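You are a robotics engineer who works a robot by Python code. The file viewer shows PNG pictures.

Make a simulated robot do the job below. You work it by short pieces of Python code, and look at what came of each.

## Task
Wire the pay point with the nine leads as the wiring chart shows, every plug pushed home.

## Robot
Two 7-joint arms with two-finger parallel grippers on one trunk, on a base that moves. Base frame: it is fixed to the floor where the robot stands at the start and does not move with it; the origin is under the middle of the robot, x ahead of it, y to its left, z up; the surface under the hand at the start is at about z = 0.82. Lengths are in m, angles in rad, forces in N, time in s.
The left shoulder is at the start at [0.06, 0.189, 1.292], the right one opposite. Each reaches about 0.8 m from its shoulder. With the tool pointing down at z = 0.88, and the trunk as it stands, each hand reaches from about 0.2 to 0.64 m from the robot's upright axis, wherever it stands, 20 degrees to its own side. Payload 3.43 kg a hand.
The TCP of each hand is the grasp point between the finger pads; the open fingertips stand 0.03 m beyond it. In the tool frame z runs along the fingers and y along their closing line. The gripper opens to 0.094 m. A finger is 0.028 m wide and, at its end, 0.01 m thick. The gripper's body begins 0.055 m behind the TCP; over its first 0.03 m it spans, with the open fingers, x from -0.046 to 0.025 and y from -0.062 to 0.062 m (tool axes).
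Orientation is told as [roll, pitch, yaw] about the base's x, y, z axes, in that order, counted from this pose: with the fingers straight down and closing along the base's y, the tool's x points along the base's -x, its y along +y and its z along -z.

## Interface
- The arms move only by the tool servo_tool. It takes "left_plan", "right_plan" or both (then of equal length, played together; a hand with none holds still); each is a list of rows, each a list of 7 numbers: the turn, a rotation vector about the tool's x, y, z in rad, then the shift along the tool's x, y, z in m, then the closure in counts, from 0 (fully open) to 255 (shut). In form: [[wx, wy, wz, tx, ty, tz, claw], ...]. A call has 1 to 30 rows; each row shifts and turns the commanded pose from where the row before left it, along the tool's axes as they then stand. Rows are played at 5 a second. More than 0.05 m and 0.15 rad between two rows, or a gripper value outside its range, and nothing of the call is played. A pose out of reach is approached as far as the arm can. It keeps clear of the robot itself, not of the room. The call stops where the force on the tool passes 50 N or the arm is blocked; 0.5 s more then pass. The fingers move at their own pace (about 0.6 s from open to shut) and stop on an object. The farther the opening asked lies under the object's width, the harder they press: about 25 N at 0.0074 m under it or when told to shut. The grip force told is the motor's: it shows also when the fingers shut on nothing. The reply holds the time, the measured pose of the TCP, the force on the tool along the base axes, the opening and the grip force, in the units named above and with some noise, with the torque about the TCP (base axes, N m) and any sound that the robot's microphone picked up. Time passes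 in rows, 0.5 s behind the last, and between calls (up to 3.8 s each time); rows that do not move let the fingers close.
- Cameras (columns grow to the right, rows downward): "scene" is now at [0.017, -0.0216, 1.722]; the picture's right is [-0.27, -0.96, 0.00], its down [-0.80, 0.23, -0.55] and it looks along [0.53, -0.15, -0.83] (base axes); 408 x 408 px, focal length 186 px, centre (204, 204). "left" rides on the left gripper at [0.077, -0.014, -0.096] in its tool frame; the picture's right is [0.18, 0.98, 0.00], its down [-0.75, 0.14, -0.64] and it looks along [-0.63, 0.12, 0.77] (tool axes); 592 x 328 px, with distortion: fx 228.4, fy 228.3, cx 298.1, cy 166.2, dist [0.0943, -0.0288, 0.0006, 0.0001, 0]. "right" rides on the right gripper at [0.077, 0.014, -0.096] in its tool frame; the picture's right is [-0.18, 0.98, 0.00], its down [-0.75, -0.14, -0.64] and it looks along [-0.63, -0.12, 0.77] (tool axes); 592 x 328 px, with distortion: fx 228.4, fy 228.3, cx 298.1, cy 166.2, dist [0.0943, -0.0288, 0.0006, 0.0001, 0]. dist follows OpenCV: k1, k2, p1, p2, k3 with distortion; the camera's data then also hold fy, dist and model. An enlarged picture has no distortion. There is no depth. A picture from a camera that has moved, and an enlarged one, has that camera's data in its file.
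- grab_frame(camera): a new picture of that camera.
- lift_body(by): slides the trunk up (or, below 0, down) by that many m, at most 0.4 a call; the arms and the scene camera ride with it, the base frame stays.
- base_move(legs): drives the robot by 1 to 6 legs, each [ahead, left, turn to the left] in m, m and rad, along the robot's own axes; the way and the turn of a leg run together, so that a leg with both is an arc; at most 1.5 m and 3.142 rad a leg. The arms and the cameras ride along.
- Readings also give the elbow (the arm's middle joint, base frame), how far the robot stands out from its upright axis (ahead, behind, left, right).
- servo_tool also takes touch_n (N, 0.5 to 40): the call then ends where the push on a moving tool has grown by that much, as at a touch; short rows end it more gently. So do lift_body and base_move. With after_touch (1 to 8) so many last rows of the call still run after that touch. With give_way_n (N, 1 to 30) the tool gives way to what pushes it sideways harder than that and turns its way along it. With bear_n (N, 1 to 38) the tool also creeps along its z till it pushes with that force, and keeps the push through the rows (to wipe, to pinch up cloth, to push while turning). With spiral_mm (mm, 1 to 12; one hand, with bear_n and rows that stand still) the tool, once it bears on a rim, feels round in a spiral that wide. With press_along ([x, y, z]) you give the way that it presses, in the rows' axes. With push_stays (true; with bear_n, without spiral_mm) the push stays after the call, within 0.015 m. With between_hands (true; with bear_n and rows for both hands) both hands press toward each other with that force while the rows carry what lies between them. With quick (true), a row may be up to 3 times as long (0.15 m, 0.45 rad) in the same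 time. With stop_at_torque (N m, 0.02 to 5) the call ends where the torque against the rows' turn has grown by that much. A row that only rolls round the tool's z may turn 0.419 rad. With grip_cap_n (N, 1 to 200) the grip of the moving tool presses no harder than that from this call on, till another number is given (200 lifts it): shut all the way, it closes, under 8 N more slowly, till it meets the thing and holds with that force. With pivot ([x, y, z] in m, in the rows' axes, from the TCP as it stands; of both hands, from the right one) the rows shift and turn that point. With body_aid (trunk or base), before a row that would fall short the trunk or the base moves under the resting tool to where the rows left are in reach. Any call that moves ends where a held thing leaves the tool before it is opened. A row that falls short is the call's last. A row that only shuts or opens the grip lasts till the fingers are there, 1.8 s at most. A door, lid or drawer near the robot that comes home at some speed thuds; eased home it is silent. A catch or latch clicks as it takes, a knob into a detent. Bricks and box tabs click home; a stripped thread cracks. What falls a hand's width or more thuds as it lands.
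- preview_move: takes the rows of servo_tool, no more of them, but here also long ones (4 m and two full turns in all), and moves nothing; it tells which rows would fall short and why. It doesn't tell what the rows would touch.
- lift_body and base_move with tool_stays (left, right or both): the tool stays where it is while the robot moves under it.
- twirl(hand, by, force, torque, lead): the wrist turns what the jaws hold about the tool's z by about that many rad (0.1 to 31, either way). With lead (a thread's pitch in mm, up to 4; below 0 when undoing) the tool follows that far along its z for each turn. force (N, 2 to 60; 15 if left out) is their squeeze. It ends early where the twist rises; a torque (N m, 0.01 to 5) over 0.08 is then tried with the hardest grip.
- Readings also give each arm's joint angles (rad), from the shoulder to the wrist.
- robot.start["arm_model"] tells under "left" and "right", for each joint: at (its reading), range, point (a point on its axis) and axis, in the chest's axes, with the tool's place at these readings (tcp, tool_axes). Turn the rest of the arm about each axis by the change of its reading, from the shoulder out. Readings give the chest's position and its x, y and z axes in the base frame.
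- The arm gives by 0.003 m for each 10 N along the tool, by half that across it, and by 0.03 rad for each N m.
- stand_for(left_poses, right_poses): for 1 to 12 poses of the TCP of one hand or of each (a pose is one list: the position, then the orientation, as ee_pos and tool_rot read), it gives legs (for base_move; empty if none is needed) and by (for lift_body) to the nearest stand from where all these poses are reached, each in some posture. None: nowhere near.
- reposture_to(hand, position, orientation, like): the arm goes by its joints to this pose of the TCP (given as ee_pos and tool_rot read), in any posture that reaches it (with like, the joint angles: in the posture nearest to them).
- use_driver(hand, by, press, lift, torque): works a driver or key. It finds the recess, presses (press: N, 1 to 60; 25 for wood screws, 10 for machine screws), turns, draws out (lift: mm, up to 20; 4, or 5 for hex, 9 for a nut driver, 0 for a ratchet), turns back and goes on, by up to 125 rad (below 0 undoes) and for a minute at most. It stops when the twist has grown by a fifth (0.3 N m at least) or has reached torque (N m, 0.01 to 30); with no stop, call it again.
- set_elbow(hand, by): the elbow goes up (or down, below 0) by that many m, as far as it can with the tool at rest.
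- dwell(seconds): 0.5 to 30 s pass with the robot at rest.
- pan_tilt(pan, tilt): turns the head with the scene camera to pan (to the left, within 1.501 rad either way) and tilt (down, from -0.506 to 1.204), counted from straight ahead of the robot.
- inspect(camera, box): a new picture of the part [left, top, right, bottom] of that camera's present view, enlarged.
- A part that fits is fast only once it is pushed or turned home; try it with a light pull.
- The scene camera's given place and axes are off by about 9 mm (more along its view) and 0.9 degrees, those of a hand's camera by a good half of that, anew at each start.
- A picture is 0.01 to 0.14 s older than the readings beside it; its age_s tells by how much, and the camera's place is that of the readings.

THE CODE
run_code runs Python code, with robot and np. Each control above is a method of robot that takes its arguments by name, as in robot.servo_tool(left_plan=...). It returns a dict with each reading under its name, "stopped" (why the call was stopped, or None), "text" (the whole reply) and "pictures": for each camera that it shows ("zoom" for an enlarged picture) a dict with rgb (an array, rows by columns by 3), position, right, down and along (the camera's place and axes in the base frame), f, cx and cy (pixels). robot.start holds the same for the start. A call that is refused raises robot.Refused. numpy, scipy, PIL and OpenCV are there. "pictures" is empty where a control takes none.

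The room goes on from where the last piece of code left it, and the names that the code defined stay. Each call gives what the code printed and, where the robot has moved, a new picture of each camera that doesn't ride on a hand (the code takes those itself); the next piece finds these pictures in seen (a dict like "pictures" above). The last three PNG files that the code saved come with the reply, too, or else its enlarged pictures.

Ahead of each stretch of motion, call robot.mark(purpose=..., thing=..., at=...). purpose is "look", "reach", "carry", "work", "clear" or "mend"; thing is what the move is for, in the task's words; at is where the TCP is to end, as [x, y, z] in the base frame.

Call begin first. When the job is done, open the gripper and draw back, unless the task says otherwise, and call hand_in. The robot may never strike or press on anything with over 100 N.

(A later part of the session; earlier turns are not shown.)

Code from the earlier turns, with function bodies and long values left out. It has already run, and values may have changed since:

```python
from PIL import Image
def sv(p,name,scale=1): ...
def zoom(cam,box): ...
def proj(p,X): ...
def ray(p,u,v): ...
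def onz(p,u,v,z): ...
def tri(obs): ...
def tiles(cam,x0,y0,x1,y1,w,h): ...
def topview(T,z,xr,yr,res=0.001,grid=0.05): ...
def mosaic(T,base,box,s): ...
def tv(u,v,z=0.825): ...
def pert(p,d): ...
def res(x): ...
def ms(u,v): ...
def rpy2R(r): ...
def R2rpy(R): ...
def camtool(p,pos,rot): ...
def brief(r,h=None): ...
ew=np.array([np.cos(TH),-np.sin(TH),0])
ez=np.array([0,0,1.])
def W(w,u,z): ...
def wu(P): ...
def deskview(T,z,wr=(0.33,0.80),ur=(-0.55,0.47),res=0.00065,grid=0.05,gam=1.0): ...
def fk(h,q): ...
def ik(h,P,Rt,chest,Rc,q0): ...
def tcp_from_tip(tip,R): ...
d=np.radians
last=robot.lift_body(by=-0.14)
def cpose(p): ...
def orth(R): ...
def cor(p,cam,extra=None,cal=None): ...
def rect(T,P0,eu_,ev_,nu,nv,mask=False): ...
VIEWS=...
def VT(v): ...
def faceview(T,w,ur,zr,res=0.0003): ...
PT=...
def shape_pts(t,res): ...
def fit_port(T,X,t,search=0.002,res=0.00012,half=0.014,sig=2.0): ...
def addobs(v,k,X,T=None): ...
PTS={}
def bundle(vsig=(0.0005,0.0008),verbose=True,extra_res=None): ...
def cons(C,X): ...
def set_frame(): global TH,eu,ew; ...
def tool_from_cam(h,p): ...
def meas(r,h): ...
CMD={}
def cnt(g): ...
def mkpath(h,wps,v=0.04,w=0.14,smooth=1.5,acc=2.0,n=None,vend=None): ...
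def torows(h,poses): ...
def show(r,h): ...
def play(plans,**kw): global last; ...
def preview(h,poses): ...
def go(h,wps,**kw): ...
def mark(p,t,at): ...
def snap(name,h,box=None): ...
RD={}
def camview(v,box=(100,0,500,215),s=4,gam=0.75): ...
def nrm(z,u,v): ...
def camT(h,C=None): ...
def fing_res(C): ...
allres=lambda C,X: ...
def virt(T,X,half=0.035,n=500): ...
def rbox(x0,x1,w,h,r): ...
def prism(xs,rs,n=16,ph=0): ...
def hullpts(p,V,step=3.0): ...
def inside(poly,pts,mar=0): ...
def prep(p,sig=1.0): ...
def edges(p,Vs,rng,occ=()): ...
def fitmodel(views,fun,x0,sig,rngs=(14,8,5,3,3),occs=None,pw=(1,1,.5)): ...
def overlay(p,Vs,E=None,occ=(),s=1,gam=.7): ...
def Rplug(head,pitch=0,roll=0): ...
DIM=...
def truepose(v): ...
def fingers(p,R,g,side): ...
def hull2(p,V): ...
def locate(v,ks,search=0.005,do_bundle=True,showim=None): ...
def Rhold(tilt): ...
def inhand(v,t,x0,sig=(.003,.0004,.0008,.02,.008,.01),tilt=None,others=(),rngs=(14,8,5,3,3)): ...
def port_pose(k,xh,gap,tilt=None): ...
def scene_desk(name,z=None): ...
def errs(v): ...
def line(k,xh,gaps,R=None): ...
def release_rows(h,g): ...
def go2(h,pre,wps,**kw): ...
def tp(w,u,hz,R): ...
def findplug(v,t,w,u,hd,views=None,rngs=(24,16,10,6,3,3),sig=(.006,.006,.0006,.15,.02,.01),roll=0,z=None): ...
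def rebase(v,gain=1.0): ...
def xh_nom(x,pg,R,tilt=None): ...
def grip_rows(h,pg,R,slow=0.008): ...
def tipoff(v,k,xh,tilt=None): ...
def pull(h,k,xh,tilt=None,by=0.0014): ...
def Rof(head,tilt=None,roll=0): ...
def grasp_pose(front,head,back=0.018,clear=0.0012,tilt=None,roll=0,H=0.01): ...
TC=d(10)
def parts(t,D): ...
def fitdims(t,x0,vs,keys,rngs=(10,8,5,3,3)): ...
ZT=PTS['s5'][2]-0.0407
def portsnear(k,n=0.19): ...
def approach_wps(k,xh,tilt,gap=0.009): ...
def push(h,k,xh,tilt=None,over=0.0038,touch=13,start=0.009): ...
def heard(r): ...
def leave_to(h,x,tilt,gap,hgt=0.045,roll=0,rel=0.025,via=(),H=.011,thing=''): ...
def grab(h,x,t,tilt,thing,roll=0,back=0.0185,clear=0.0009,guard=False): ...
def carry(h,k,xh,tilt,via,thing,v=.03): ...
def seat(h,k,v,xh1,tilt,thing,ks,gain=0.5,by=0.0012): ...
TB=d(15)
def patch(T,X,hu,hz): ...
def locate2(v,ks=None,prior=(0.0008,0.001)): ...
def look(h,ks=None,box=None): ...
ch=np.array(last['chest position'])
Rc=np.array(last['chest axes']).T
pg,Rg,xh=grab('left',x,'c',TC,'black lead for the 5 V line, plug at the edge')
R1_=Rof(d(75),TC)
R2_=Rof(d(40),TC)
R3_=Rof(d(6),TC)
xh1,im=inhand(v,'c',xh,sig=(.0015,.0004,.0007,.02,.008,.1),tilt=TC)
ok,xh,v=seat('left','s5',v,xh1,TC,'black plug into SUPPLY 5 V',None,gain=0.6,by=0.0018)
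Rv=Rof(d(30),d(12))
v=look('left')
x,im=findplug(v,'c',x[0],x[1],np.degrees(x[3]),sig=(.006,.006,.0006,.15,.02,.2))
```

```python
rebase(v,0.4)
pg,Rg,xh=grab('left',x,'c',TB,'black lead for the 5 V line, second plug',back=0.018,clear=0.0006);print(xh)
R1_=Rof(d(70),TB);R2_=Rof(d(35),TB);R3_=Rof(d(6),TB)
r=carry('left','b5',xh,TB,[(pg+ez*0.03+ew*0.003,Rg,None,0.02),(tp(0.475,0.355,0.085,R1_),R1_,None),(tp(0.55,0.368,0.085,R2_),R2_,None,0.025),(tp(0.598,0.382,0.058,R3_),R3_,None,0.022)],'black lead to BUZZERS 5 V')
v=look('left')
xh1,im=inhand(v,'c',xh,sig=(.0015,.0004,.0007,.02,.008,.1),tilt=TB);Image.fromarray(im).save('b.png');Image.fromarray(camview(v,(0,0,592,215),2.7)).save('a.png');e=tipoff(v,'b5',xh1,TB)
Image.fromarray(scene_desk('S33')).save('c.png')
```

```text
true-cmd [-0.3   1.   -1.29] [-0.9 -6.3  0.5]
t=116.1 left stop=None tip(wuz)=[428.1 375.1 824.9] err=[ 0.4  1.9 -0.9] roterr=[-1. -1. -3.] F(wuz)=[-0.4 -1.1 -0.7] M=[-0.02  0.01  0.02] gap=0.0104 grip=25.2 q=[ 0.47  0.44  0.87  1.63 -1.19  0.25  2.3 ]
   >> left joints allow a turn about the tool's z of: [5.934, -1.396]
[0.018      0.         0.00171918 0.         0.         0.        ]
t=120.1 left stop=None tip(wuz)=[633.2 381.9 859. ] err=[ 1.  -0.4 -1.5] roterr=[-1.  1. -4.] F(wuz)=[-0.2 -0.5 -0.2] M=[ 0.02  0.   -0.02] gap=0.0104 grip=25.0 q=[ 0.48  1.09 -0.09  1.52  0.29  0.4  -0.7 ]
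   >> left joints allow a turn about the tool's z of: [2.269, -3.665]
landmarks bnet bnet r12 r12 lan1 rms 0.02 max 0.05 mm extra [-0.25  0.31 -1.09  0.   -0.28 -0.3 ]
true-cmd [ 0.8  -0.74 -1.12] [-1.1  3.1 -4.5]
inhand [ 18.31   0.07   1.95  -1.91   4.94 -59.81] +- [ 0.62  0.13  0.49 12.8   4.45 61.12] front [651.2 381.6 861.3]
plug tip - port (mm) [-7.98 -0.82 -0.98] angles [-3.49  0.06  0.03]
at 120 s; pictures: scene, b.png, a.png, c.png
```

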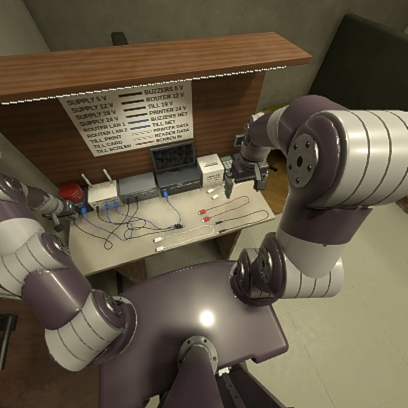

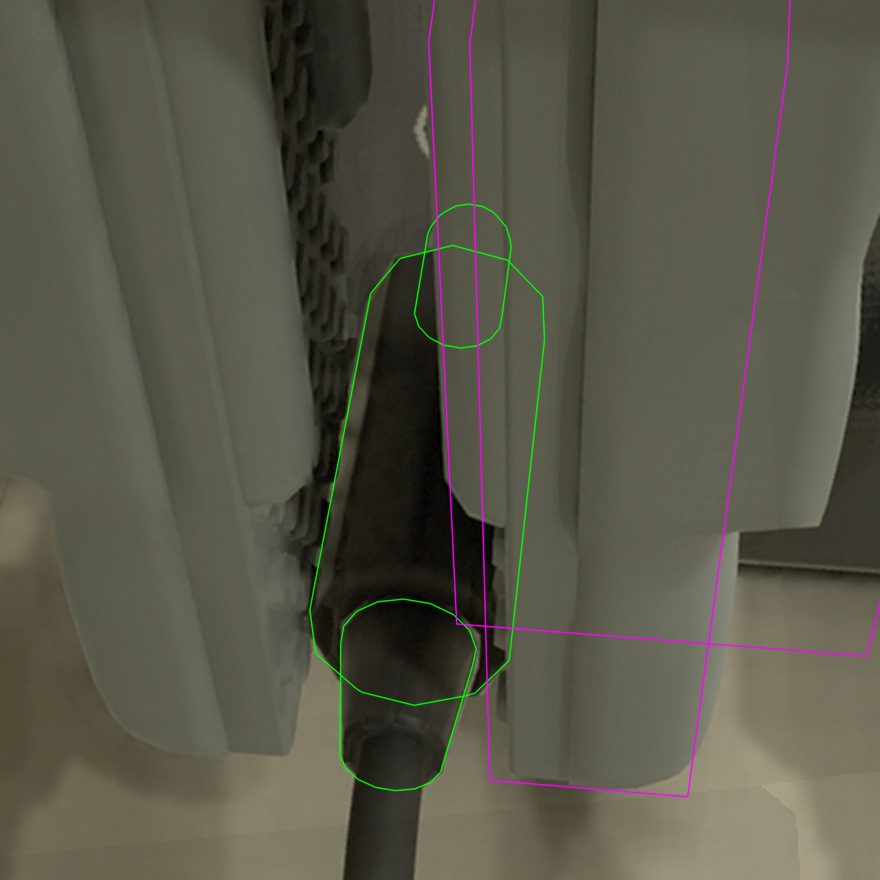

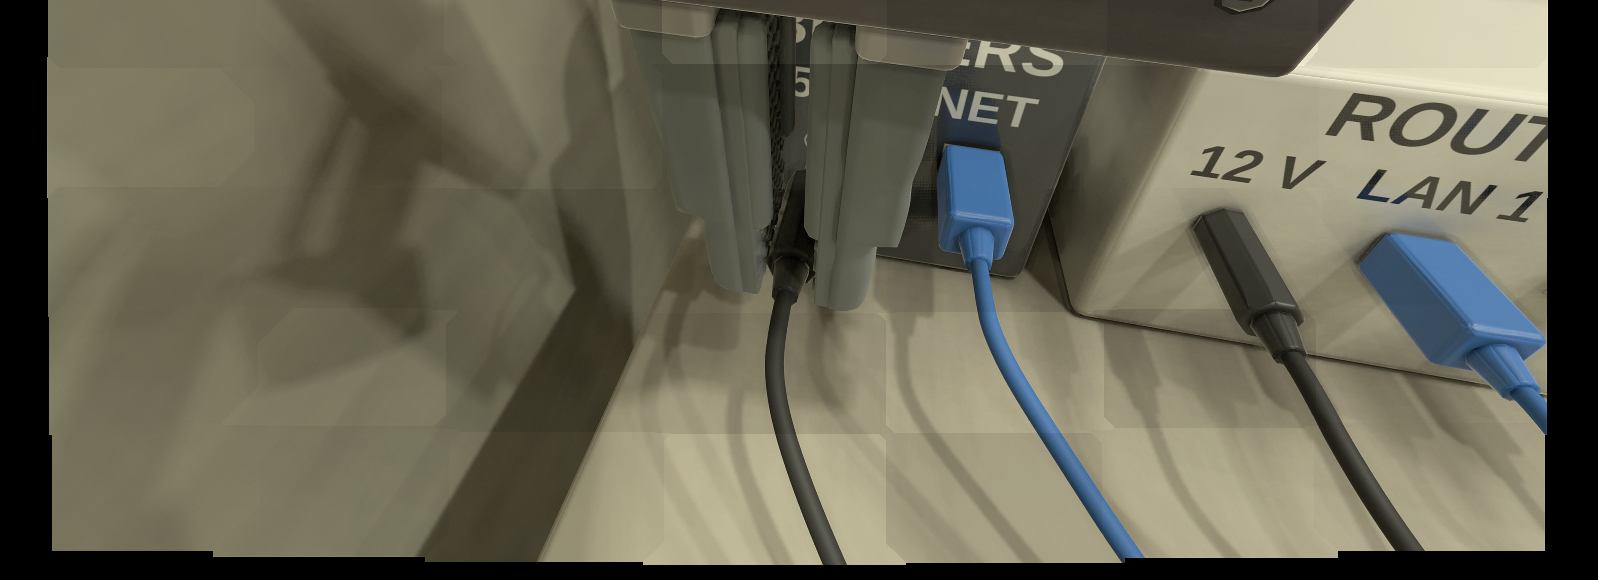

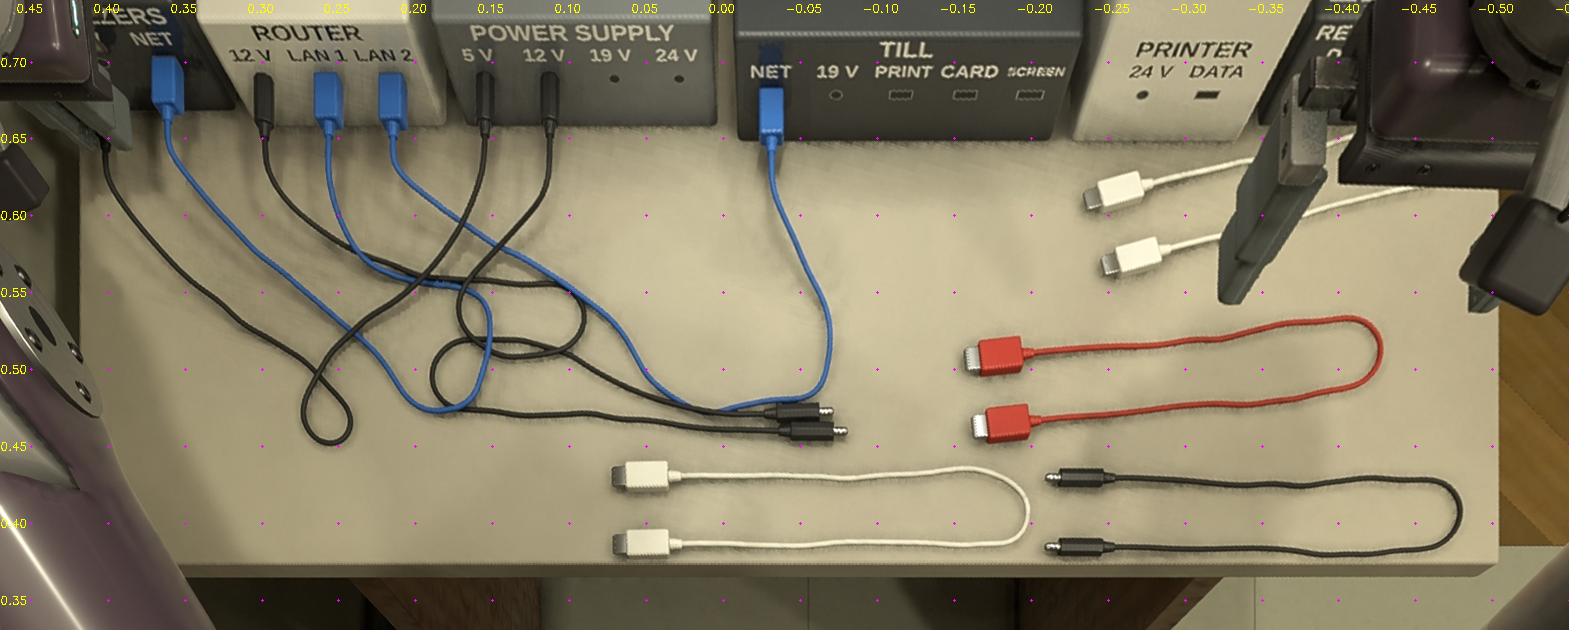

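```python
ok,xh,v=seat('left','b5',v,xh1,TB,'black plug into BUZZERS 5 V',None,gain=0.6,by=0.002)
snap('R35','right');locate2('R35');errs('R35')
Image.fromarray(deskview(VT('R35'),ZT+.004,(0.38,0.58),(-0.14,0.16),0.0002,0.02,.7)).save('c.png')
```

```text
true-cmd [ 0.8  -0.74 -1.12] [-1.1  3.1 -4.5]
t=122.8 left stop=None tip(wuz)=[648.7 382.9 860.4] err=[-5.   0.7  0.2] roterr=[-1. 16. -4.] F(wuz)=[-11.1   0.2   1.3] M=[0.02 0.3  0.01] gap=0.0104 grip=24.9 q=[ 0.46  1.15 -0.12  1.42  0.23  0.48 -0.62]
   >> left joints allow a turn about the tool's z of: [2.269, -3.491] | heard: snap
landmarks bnet bnet r12 r12 lan1 rms 0.02 max 0.04 mm extra [-0.39 -0.43 -0.75  0.12 -0.23  0.02]
true-cmd [-4.42  0.08  0.65] [-3.5 14.5 -1.4]
plug tip - port (mm) [ 8.43 -0.07  0.14] angles [-0.2   0.83 -0.08]
t=123.5 left stop=None tip(wuz)=[648.7 382.9 860.3] err=[0.4 0.6 0. ] roterr=[-2.  3. -3.] F(wuz)=[-1.2  1.1  0.8] M=[0.   0.07 0.04] gap=0.0104 grip=25.1 q=[ 0.46  1.13 -0.11  1.44  0.25  0.45 -0.64]
   >> left joints allow a turn about the tool's z of: [2.269, -3.665]
mean force None
landmarks s5 s5 s12 s12 s19 s19 s24 s24 tcard tscr tscr p24 p24 pdata pdata rdata rdata scr scr rms 0.02 max 0.08 mm extra [-1.16  0.3   0.54 -0.63 -2.53 -0.53]
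true-cmd [1.42 0.37 0.26] [-0.3  3.  -0.5]
at 124 s; pictures: scene, a.png, c.png
```

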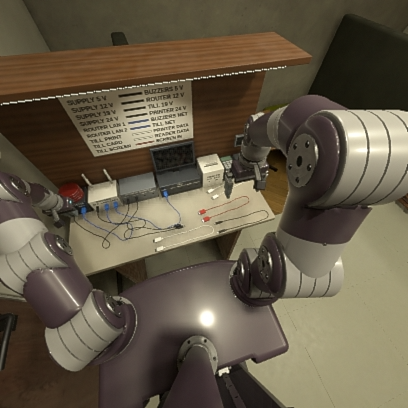

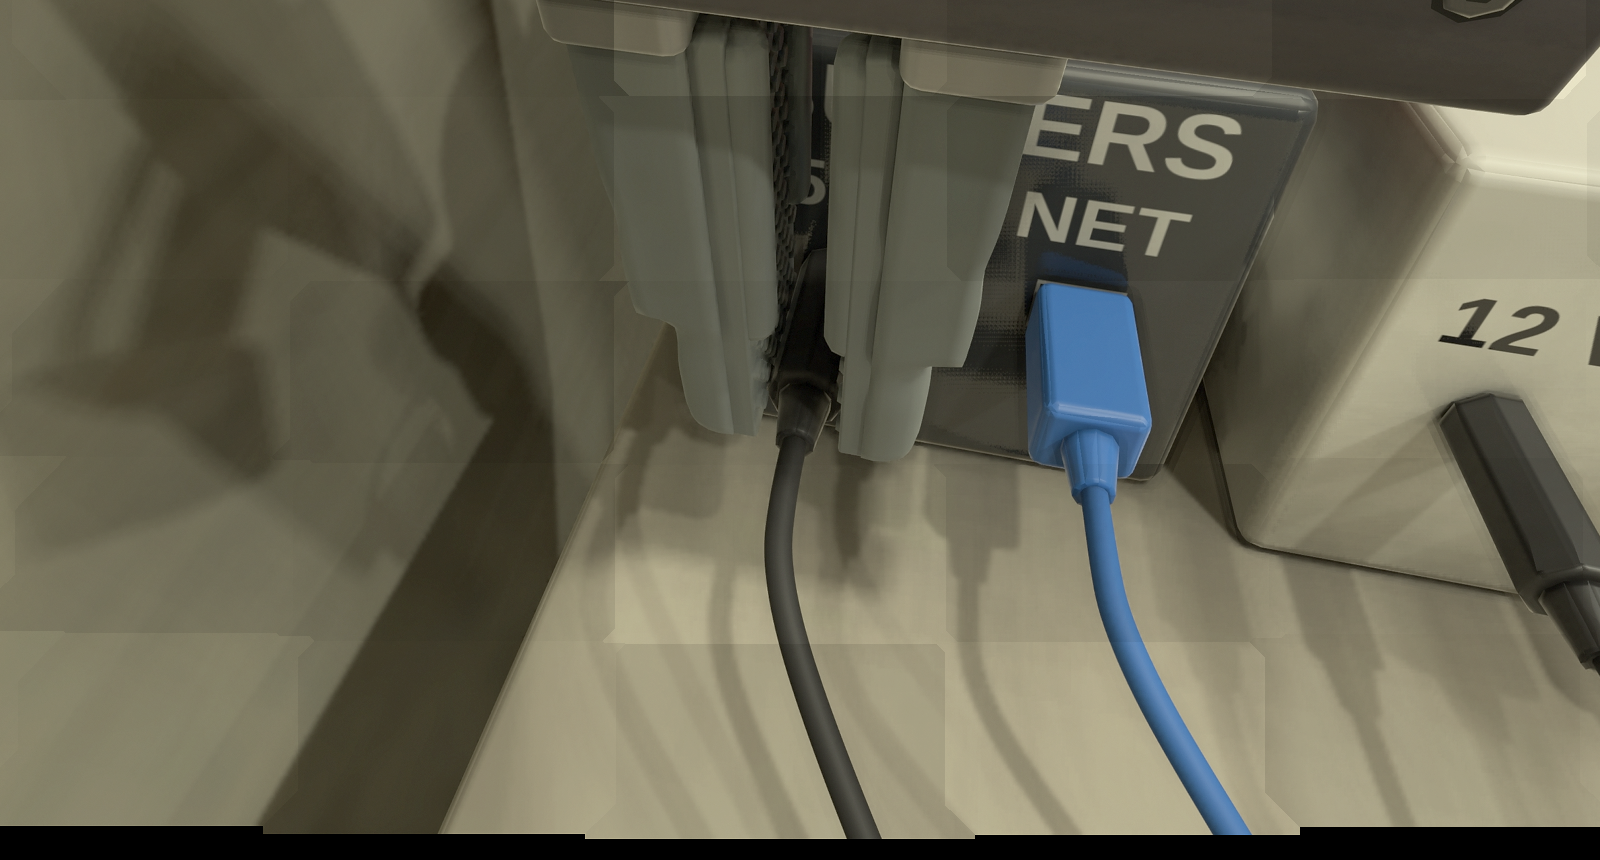

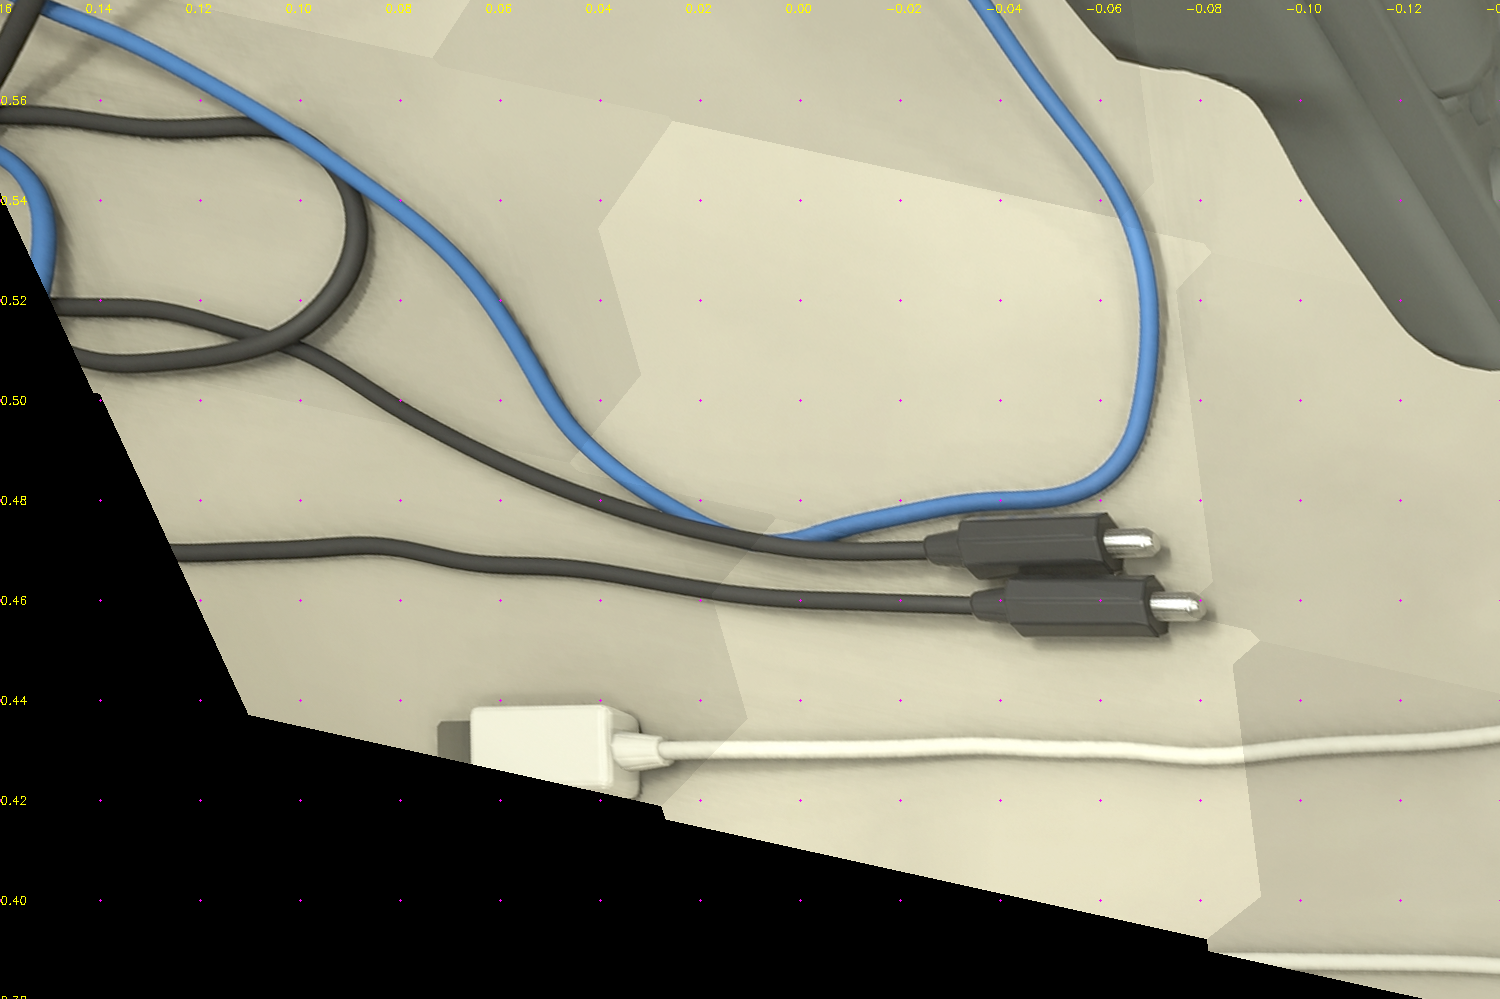

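```python
def seating(k,vs,s=1):
    t=PT[k];c=PTS[k]-ew*.012;Q=[prep(virt(VT(a),c,.03,440),1.3) for a in vs];occs=[]
    for a,q in zip(vs,Q):
        if VIEWS[a][0]=='scene': occs.append([]);continue
        p,R=truepose(a);g=RD[a][VIEWS[a][0]+'_finger_gap'];occs.append([hull2(q,V) for s_ in(-1,1) for V in fingers(p,R,g,s_)])
    def fun(x,n_):
        R=Rplug(x[3],x[4],x[5]);Vs=[PTS[k]+W(*x[:3])+V@R.T for V in parts(t,DIM[t])];return [Vs[0],Vs[0][:0].reshape(0,3) if False else Vs[2]]
    def edges_(p,Vs,rng,occ=()): pass
    x,sd,E=fitmodel(Q,fun,np.zeros(6)+[-.0003,0,0,0,0,0],[.003,.0002,.0002,.015,.015,.2 if t=='c' else .01],rngs=(10,6,4,3),occs=occs,pw=(1,.5))
    print(k,vs,'gap mm %.2f +- %.2f'%(-x[0]*1000,sd[0]*1000),(x[1:3]*1000).round(2),np.degrees(x[3:]).round(1))
    return np.hstack([overlay(q,fun(x,0),s=s) for q in Q])
print(v)
ims=[seating('bnet',[v]),seating('r12',[v]),seating('lan1',['L31']),seating('lan2',['L31']),seating('s12',['L31']),seating('bnet',['L30']),seating('tnet',['L20']),seating('r12',['L28'])]
Image.fromarray(np.vstack([np.hstack(ims[:4]),np.hstack(ims[4:])])).save('a.png')
xh2,im=inhand(v,'c',xh1,sig=(.0015,.0004,.0007,.02,.008,.1),tilt=TB);e=tipoff(v,'b5',xh2,TB)
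z=virt(VT(v),PTS['bnet'],.015,600);sv(z,'b.png')
```

```text
L33
bnet ['L33'] gap mm 0.73 +- 0.23 [-0.35  0.39] [ 0.7 -0.6  0.4]
r12 ['L33'] gap mm -0.36 +- 0.20 [-0.11  0.16] [-0.4 -0.7  7. ]
lan1 ['L31'] gap mm 0.30 +- 3.00 [0. 0.] [0. 0. 0.]
lan2 ['L31'] gap mm 0.30 +- 3.00 [0. 0.] [0. 0. 0.]
s12 ['L31'] gap mm 0.30 +- 3.00 [0. 0.] [0. 0. 0.]
bnet ['L30'] gap mm 0.34 +- 0.14 [0.03 0.22] [0.4 0.4 0.6]
tnet ['L20'] gap mm -0.19 +- 0.15 [ 0.01 -0.14] [-0.1 -0.3  0.4]
r12 ['L28'] gap mm 0.30 +- 3.00 [0. 0.] [0. 0. 0.]
inhand [ 18.71   0.24   2.39  -7.06   2.3  -71.46] +- [ 0.62  0.12  0.5  13.29  4.   56.97] front [668.  382.5 863. ]
plug tip - port (mm) [8.85 0.1  0.63] angles [-4.3   0.48 -0.07]
at 124 s; pictures: a.png, b.png
```

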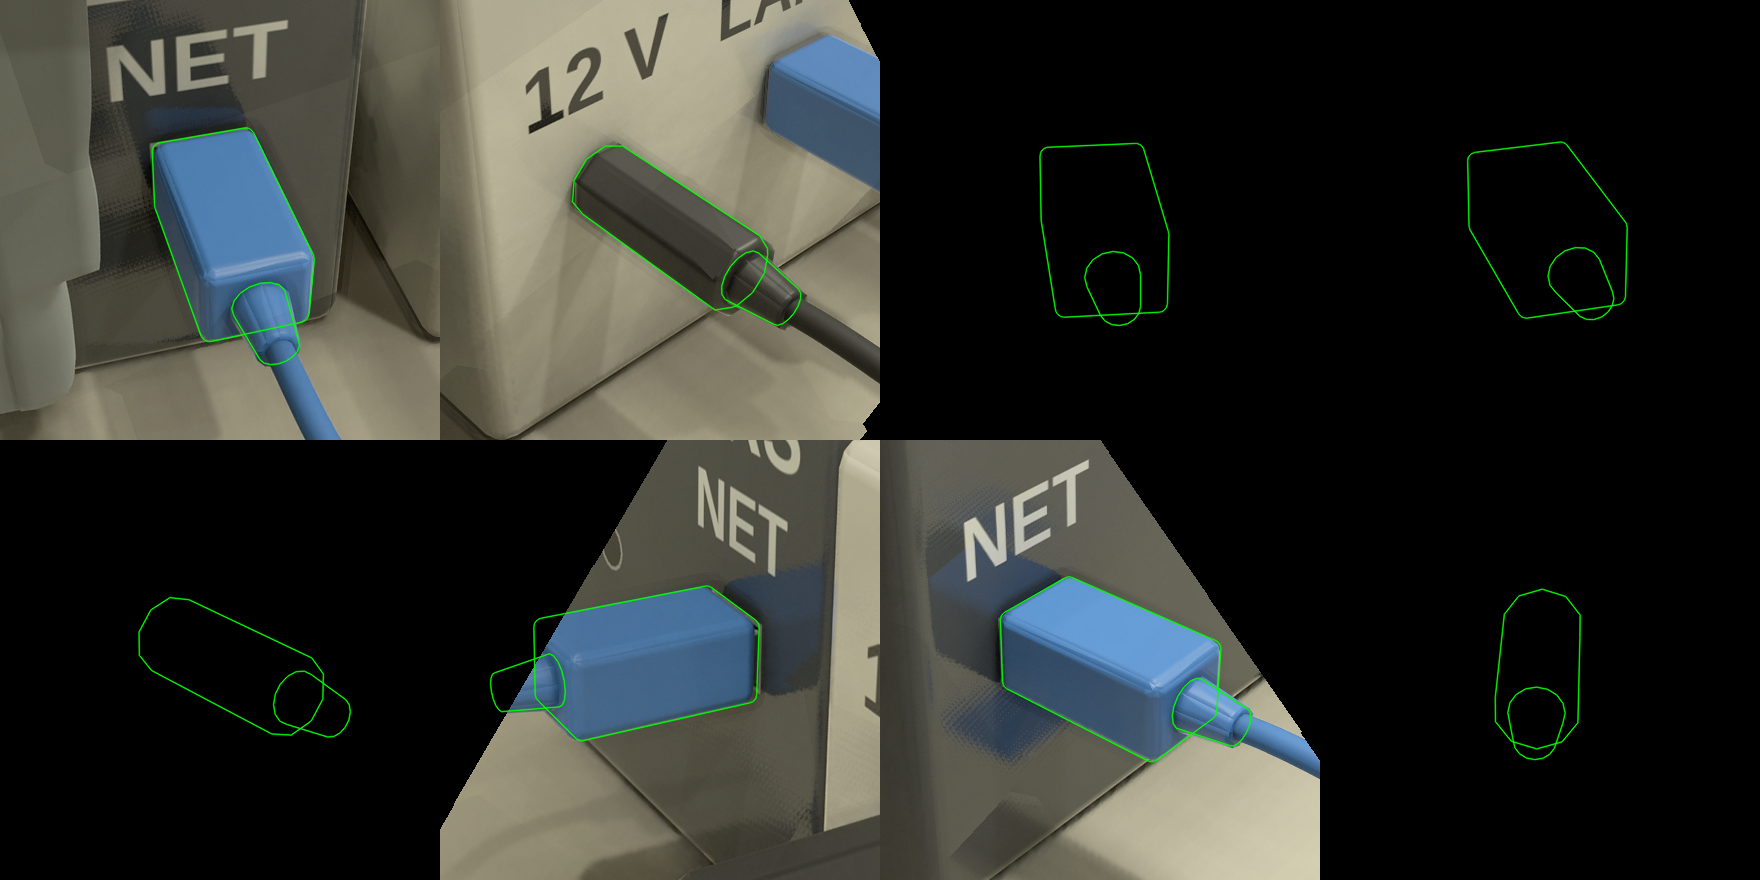

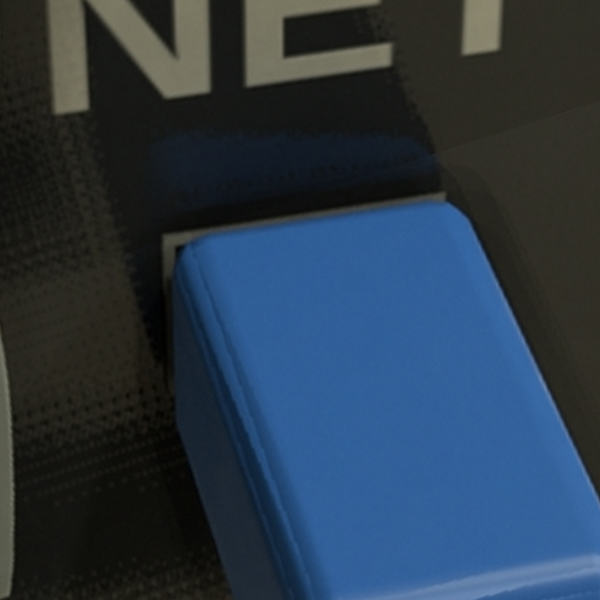

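```python
l_=DIM['c']['l']
r=play({'left':[(*port_pose('b5',xh,-l_-g,TB),255) for g in(.001,.0035,.005,.0062)]},touch_n=22)
v1=look('left');e=tipoff(v1,'b5',xh,TB)
r=pull('left','b5',xh,TB,by=0.0032)
v=look('left');e=tipoff(v,'b5',xh,TB)
Image.fromarray(np.hstack([(255*(virt(VT(q),PTS['b5']-ew*.012,.025,600)['rgb']/255.)**.55).astype(np.uint8) for q in('L33',v1,v)])).save('a.png')
```

```text
t=124.6 left stop=None tip(wuz)=[648.9 382.9 860.7] err=[-7.1  0.7  0.5] roterr=[-1. 22.  0.] F(wuz)=[-18.1   1.3   1.6] M=[0.06 0.49 0.06] gap=0.0104 grip=25.4 q=[ 0.46  1.16 -0.12  1.4   0.22  0.49 -0.61]
   >> left joints allow a turn about the tool's z of: [2.269, -3.491]
landmarks bnet bnet r12 r12 lan1 rms 0.02 max 0.03 mm extra [ 0.2   0.24 -0.4  -0.08 -0.06  0.19]
true-cmd [-6.49  0.06  0.77] [-5.3 20.2 -0.8]
plug tip - port (mm) [ 8.65 -0.11  0.05] angles [-0.31  1.16 -0.05]
t=125.3 left stop=None tip(wuz)=[648.8 382.7 860.4] err=[1.5 0.3 0.1] roterr=[ 2. -3. -1.] F(wuz)=[ 0.7  3.2 -0.5] M=[0.1  0.02 0.03] gap=0.0104 grip=24.6 q=[ 0.46  1.13 -0.1   1.45  0.25  0.44 -0.64]
   >> left joints allow a turn about the tool's z of: [2.269, -3.665]
mean force None
landmarks bnet bnet r12 r12 lan1 rms 0.03 max 0.05 mm extra [-0.18  0.25  0.1   0.04 -0.01 -0.46]
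true-cmd [ 2.32 -0.26  0.46] [ 3.9 -3.4  1.7]
plug tip - port (mm) [ 8.71 -0.1   0.58] angles [ 0.22 -0.2   0.1 ]
at 125 s; pictures: scene, a.png
```

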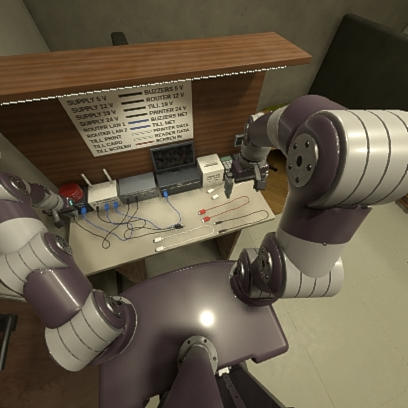

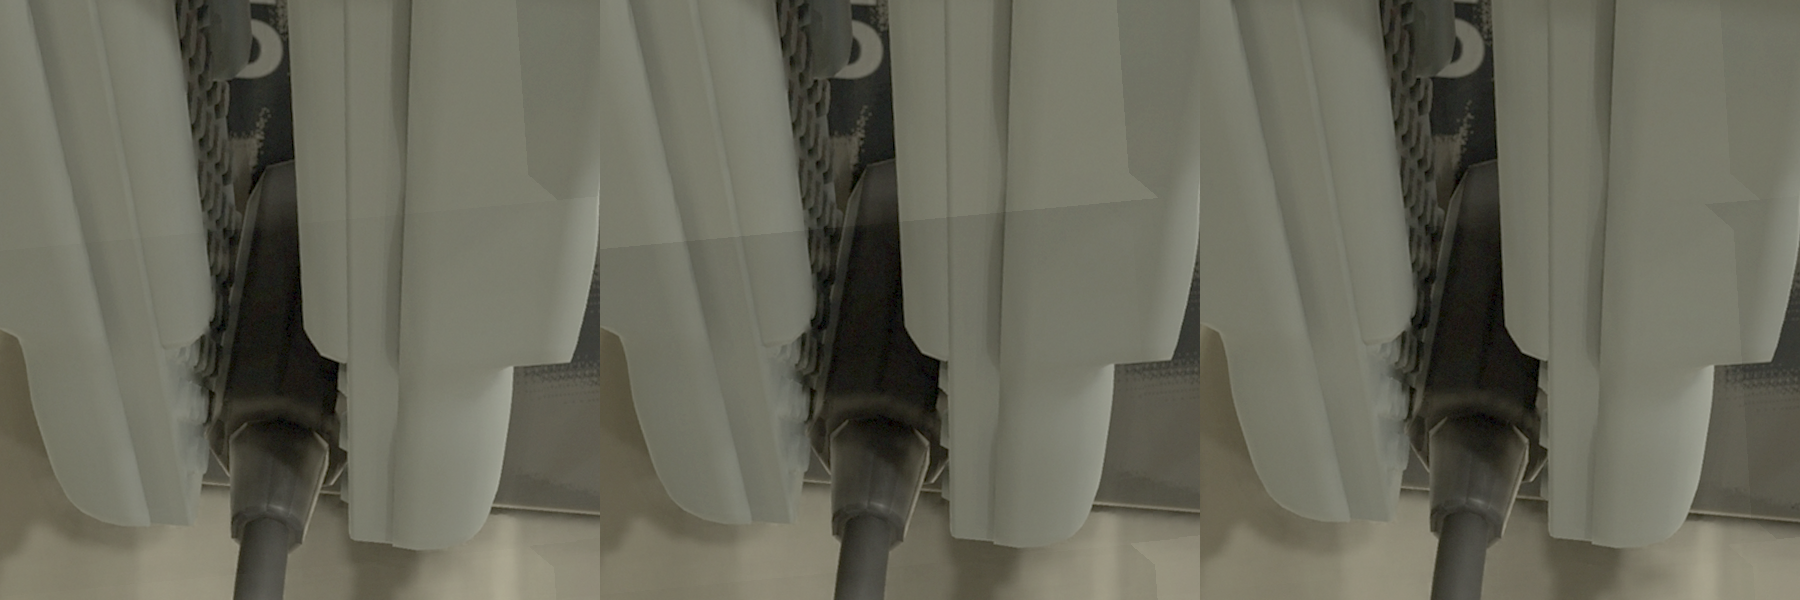

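```python
CS=(.006,.006,.0006,.15,.02,.2)
xa,i1=findplug('R35','c',.4715,-.0625,-88,sig=(.002,.002,.0005,.06,.02,.2),rngs=(8,6,4,3));xb,i2=findplug('R35','c',.459,-.072,-90,sig=(.002,.002,.0005,.06,.02,.2),rngs=(8,6,4,3))
Image.fromarray(np.hstack([i1,i2])).save('a.png')
TK=d(4);RK=d(12)
pgK,RgK=grasp_pose(W(*xa[:3]),xa[3],back=0.018,clear=0.0003,tilt=TK,roll=RK,H=.011);fw=Rplug(xa[3])[:,0]
print(wu(pgK+.03*RgK[:,2])*1000,wu(RgK[:,2]),xh_nom(xa,pgK,RgK,TK))
pS=pgK+fw*0.056
for side in(-1,1):
    for xx_ in(.014,-.014): print(side,xx_,(wu(pS+RgK@np.array([xx_,side*.008,.0295]))-[0,0,ZT]).round(4))
p0,R0_=CMD['left'];Rv=Rof(d(-25),d(10),d(3));Rv2=Rof(d(-80),TK,d(10))
wps=[(p0+ez*0.03-ew*0.014,R0_,None,0.02),(tp(0.575,0.30,0.10,Rv),Rv,cnt(.018)),(tp(0.475,-0.07,0.065,Rv2),Rv2,cnt(.016)),(pS+ez*0.025,RgK,cnt(.016),0.025)]
ps=mkpath('left',wps,smooth=2);print(len(ps));r=preview('left',ps)
q=np.array(last['left_joint angles'])
for P,R_,g in ps[::2]+[(pS,RgK,0),(pgK,RgK,0)]:
    q,e,er=ik('left',P,R_,ch,Rc,q);print(q.round(2),round(e,4))
```

```text
plug [470.7 -62.9 827.1] [-87.4  -0.   -7.9] +- [0.2  0.25 0.49] [0.3 0.6 2. ] height over desk 5.5
plug [458.2 -72.2 827.2] [-89.9   0.   -8.7] +- [0.18 0.25 0.48] [0.3 0.6 1.8] height over desk 5.5
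[470.13021023 -44.90821723 825.83060022] [ 0.21030811 -0.0604433  -0.97576488] [0.018      0.         0.00131026 0.         0.         0.        ]
-1 0.014 [ 0.4643 -0.0872  0.0021]
-1 -0.014 [ 0.4651 -0.1151  0.004 ]
1 0.014 [ 0.4799 -0.0865  0.0054]
1 -0.014 [ 0.4808 -0.1144  0.0073]
19
preview: every row is in reach
[ 0.46  1.11 -0.1   1.46  0.25  0.45 -0.64] 0.0
[ 0.46  1.   -0.09  1.57  0.25  0.44 -0.7 ] 0.0
[ 0.39  0.85 -0.06  1.76  0.23  0.41 -0.87] 0.0
[ 0.27  0.74 -0.02  1.93  0.21  0.33 -0.96] 0.0
[ 0.08  0.68  0.02  2.04  0.17  0.22 -0.94] 0.0
[-0.12  0.67  0.04  2.1   0.01  0.15 -0.77] 0.0
[-0.34  0.65  0.11  2.06 -0.26  0.14 -0.48] 0.0
[-0.55  0.69  0.13  1.97 -0.38  0.19 -0.35] 0.0
[-0.68  0.77  0.15  1.86 -0.49  0.2  -0.28] 0.0
[-0.72  0.8   0.21  1.79 -0.61  0.18 -0.2 ] 0.0
[-0.72  0.82  0.31  1.7  -0.72  0.15 -0.08] 0.0
[-0.6   0.57  0.68  1.62 -0.91  0.1   0.  ] 0.0
at 125 s; pictures: scene, a.png
```

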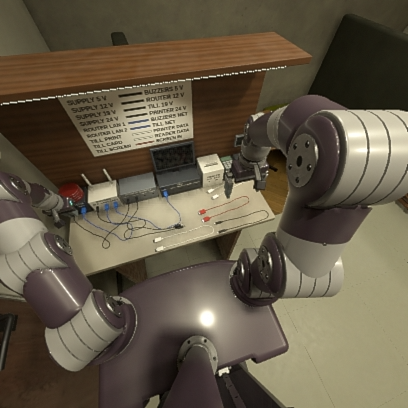

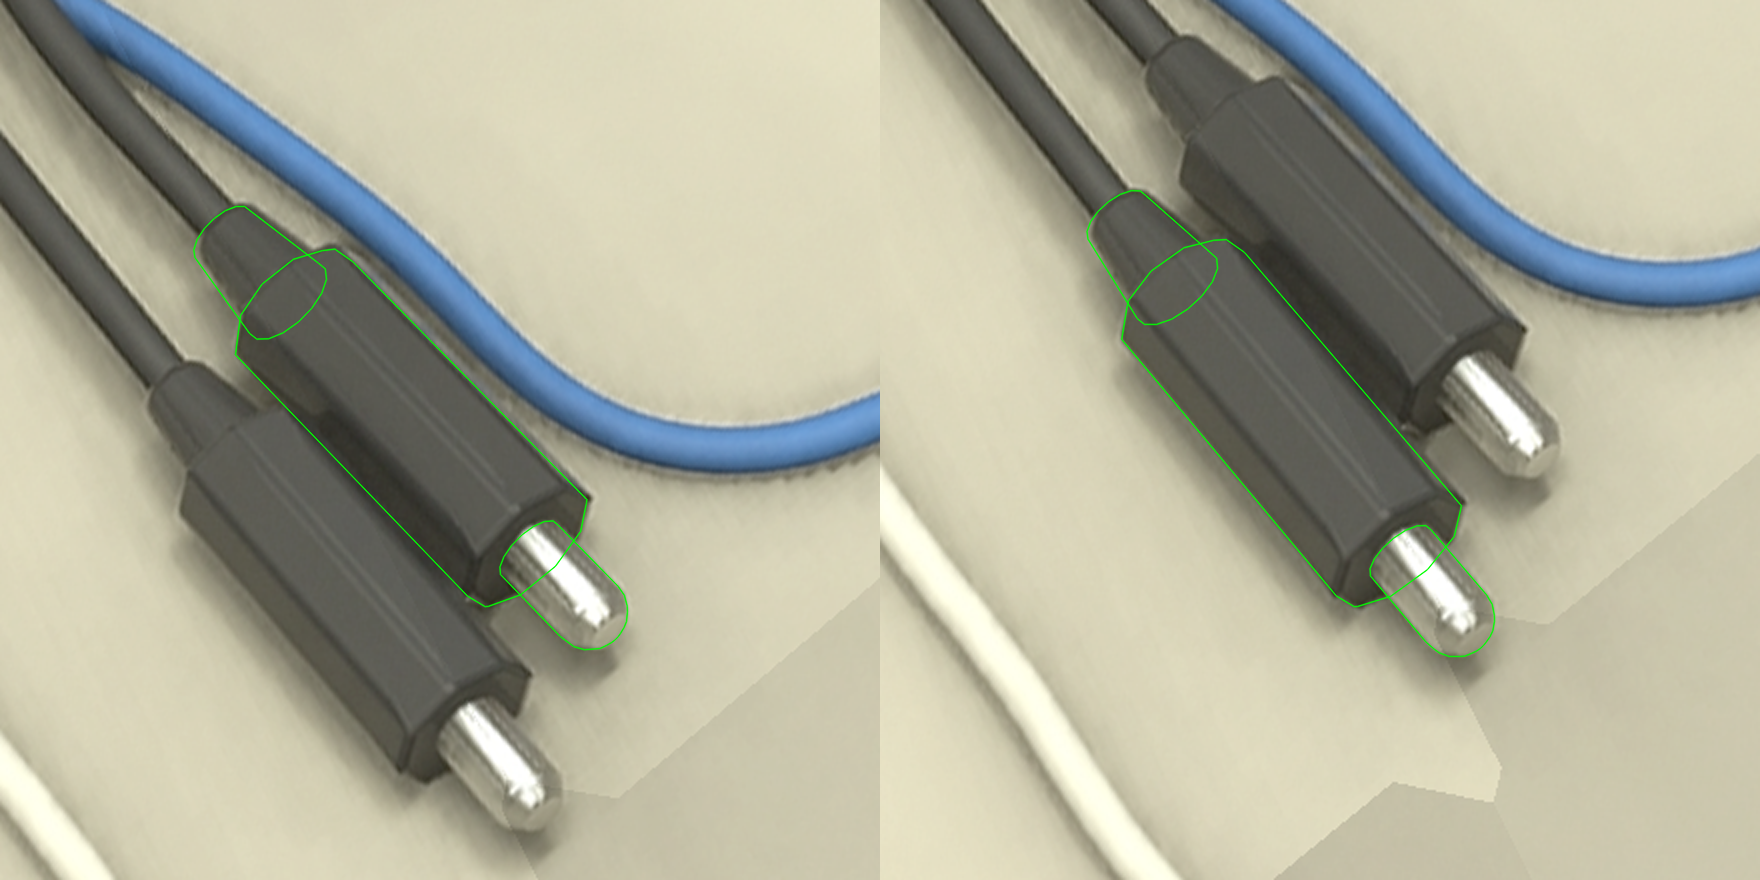

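```python
mark('reach','black lead for the 19 V line, far plug',pS+ez*0.02)
wps[-1]=(pS+ez*0.02,RgK,cnt(.016),0.02)
r=go2('left',release_rows('left',0.021),wps,smooth=2)
v=look('left');Image.fromarray(camview(v,(0,0,592,215),2.7)).save('a.png')
xa2,i1=findplug(v,'c',xa[0],xa[1],np.degrees(xa[3]),sig=(.002,.002,.0005,.06,.02,.2),rngs=(10,6,4,3));Image.fromarray(i1).save('c.png')
Image.fromarray(scene_desk('S37')).save('b.png')
```

```text
rows 20
t=130.6 left stop=None tip(wuz)=[ 473.2 -101.2  844.5] err=[ 0.5 -0.4 -1.3] roterr=[ 1. -3.  0.] F(wuz)=[-0.8  0.2  0.6] M=[ 0.04  0.01 -0.01] gap=0.0164 grip=0.1 q=[-0.72  0.84  0.17  1.81 -0.71  0.16 -0.09]
   >> left joints allow a turn about the tool's z of: [2.967, -3.491]
landmarks tprint tprint tcard tcard T19 TPRINT TCARD TSCR rms 0.13 max 0.24 mm extra [-0.06  0.82 -0.47 -0.1   0.27 -0.02]
true-cmd [ 1.42 -1.82 -0.36] [ 2.9 -3.  -0.6]
plug [470.8 -62.  827.4] [-88.2   0.3  -2.9] +- [0.14 0.17 0.46] [0.4 0.9 6.9] height over desk 5.8
at 131 s; pictures: scene, a.png, c.png, b.png
```

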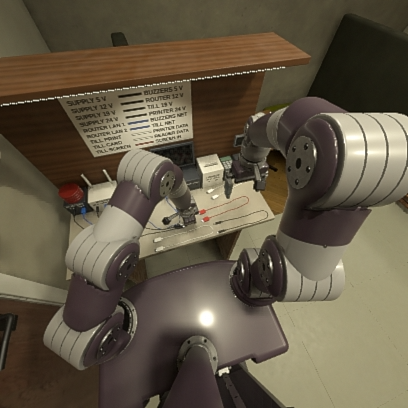

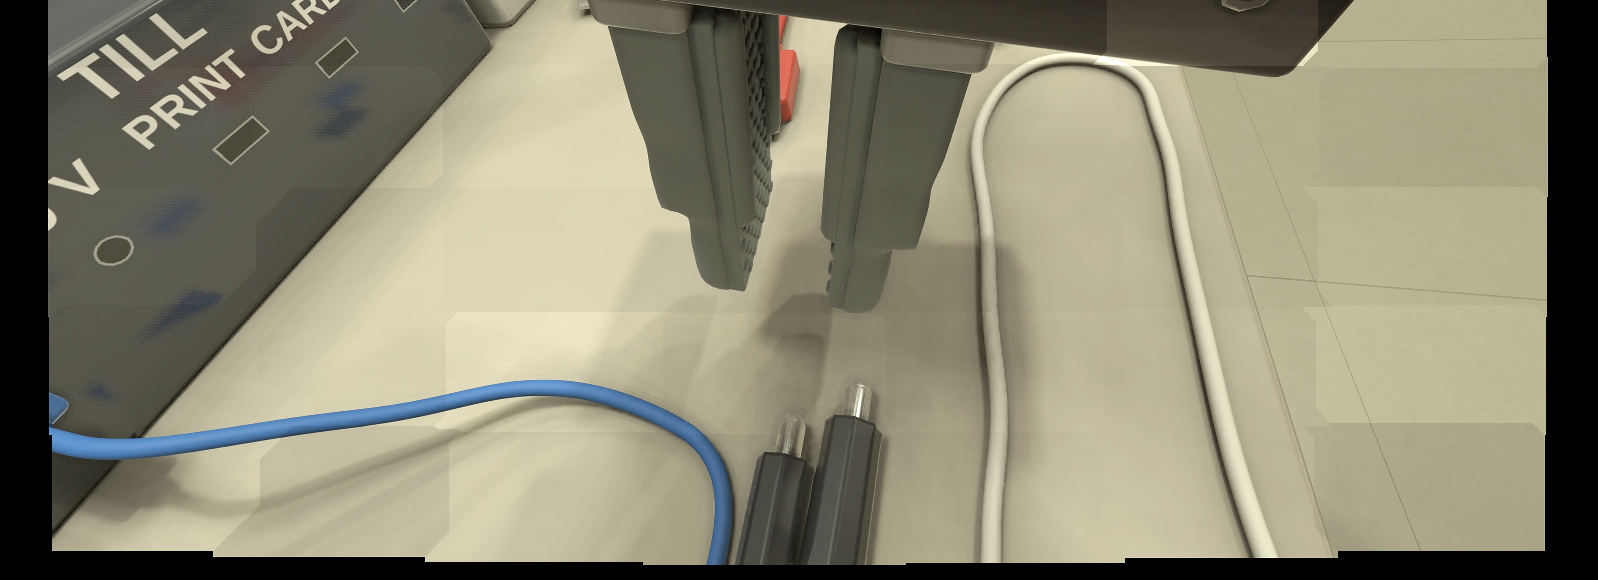

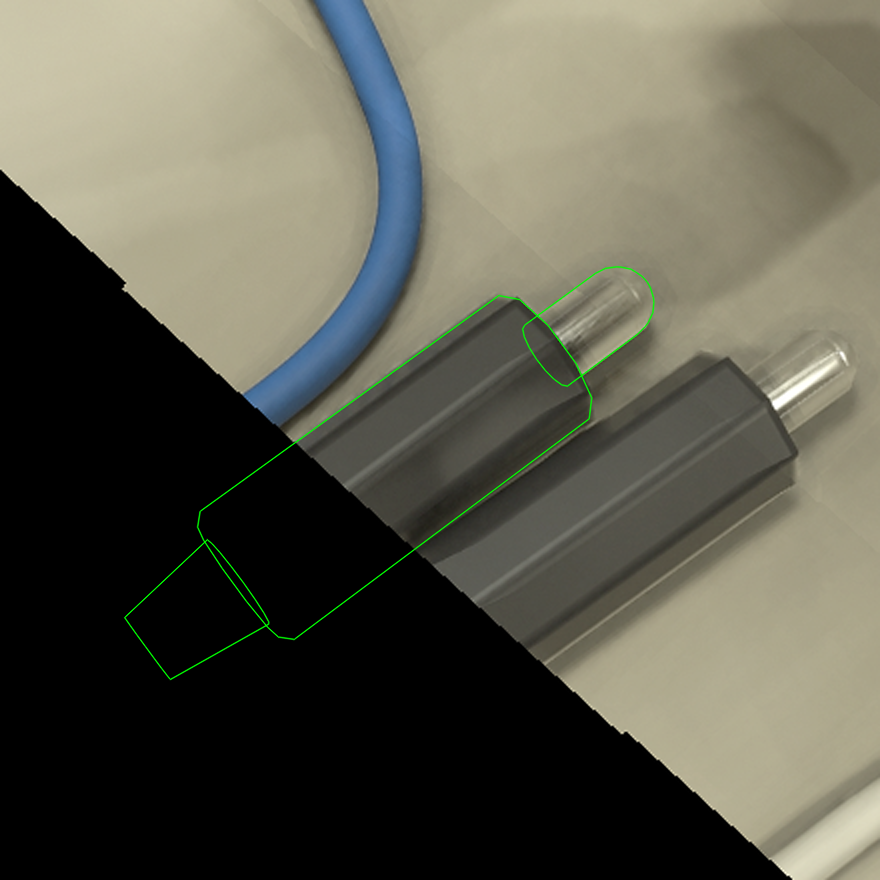

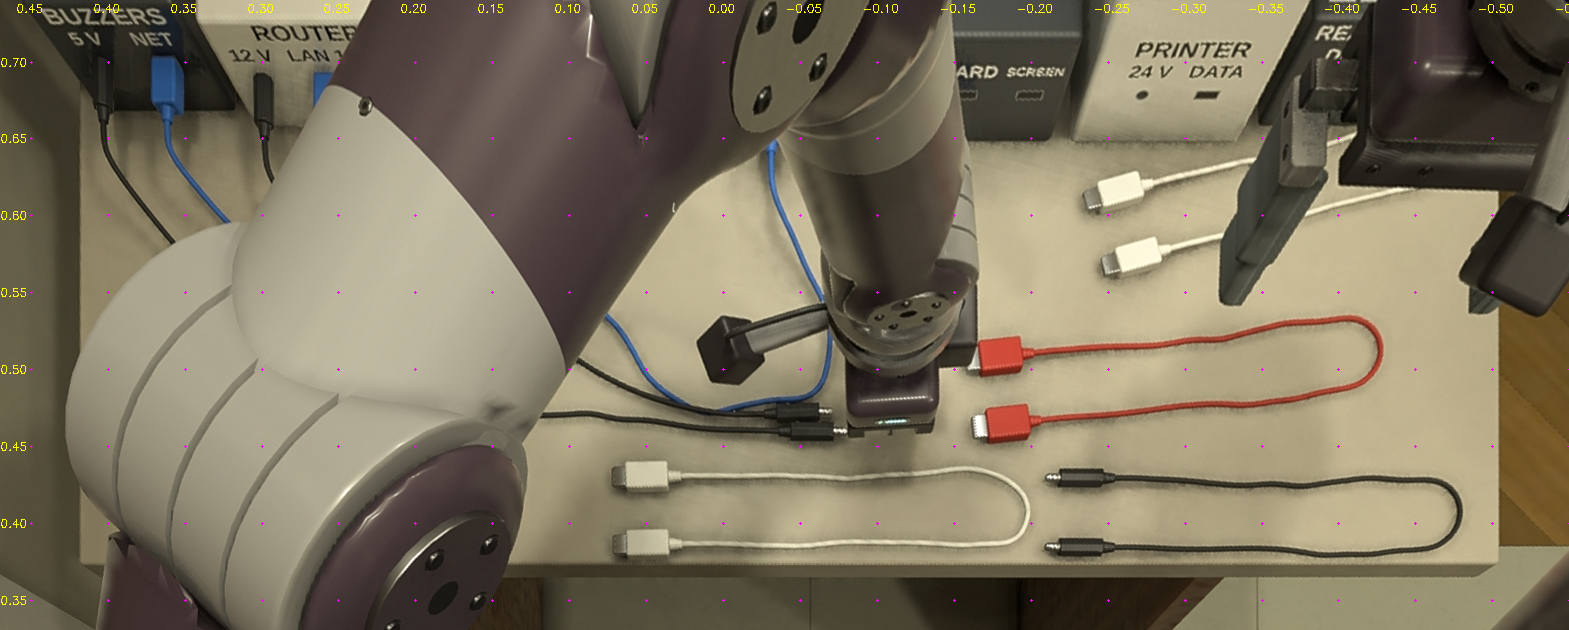

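```python
rebase(v,0.6)
xa=xa2.copy();xa[3]=d(-88.5)
pgK,RgK=grasp_pose(W(*xa[:3]),xa[3],back=0.018,clear=0.0001,tilt=TK,roll=RK,H=.011);fw=Rplug(xa[3])[:,0];pS=pgK+fw*0.055
mark('reach','black lead for the 19 V line, far plug',pgK)
r=go('left',[(pS+ez*0.002,RgK,None,0.008),(pS-fw*0.004,RgK,None,0.005),(pgK,RgK,None,0.005)],smooth=1,touch_n=5)
v=look('left');Image.fromarray(camview(v)).save('a.png')
Image.fromarray(scene_desk('S38')).save('b.png')
```

```text
true-cmd [ 1.42 -1.82 -0.36] [ 2.9 -3.  -0.6]
t=132.6 left stop=stopped in row 6 (left hand): the force on the tool changed by as much as was asked; the commanded pose now lies on the row's line, as far along as the tool got tip(wuz)=[469.4 -91.4 824.7] err=[ -1.1 -47.3  -0.9] roterr=[-2.  5.  1.] F(wuz)=[-0.9 -0.3  2.4] M=[0.05 0.02 0.  ] gap=0.0163 grip=0.1 q=[-0.7   0.8   0.33  1.73 -0.89  0.12  0.06]
   >> left joints allow a turn about the tool's z of: [3.491, -3.491] | stopped in row 6 (left hand): the force on the tool changed by as much as was asked; the commanded pose now lies on the row's line, as far along as the tool got
landmarks tprint tprint TPRINT TCARD rms 0.17 max 0.36 mm extra [-0.11 -0.19  0.09  0.4  -0.01  0.03]
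true-cmd [ 0.26 -1.15  0.82] [-0.1 -2.3  3. ]
at 133 s; pictures: scene, a.png, b.png
```

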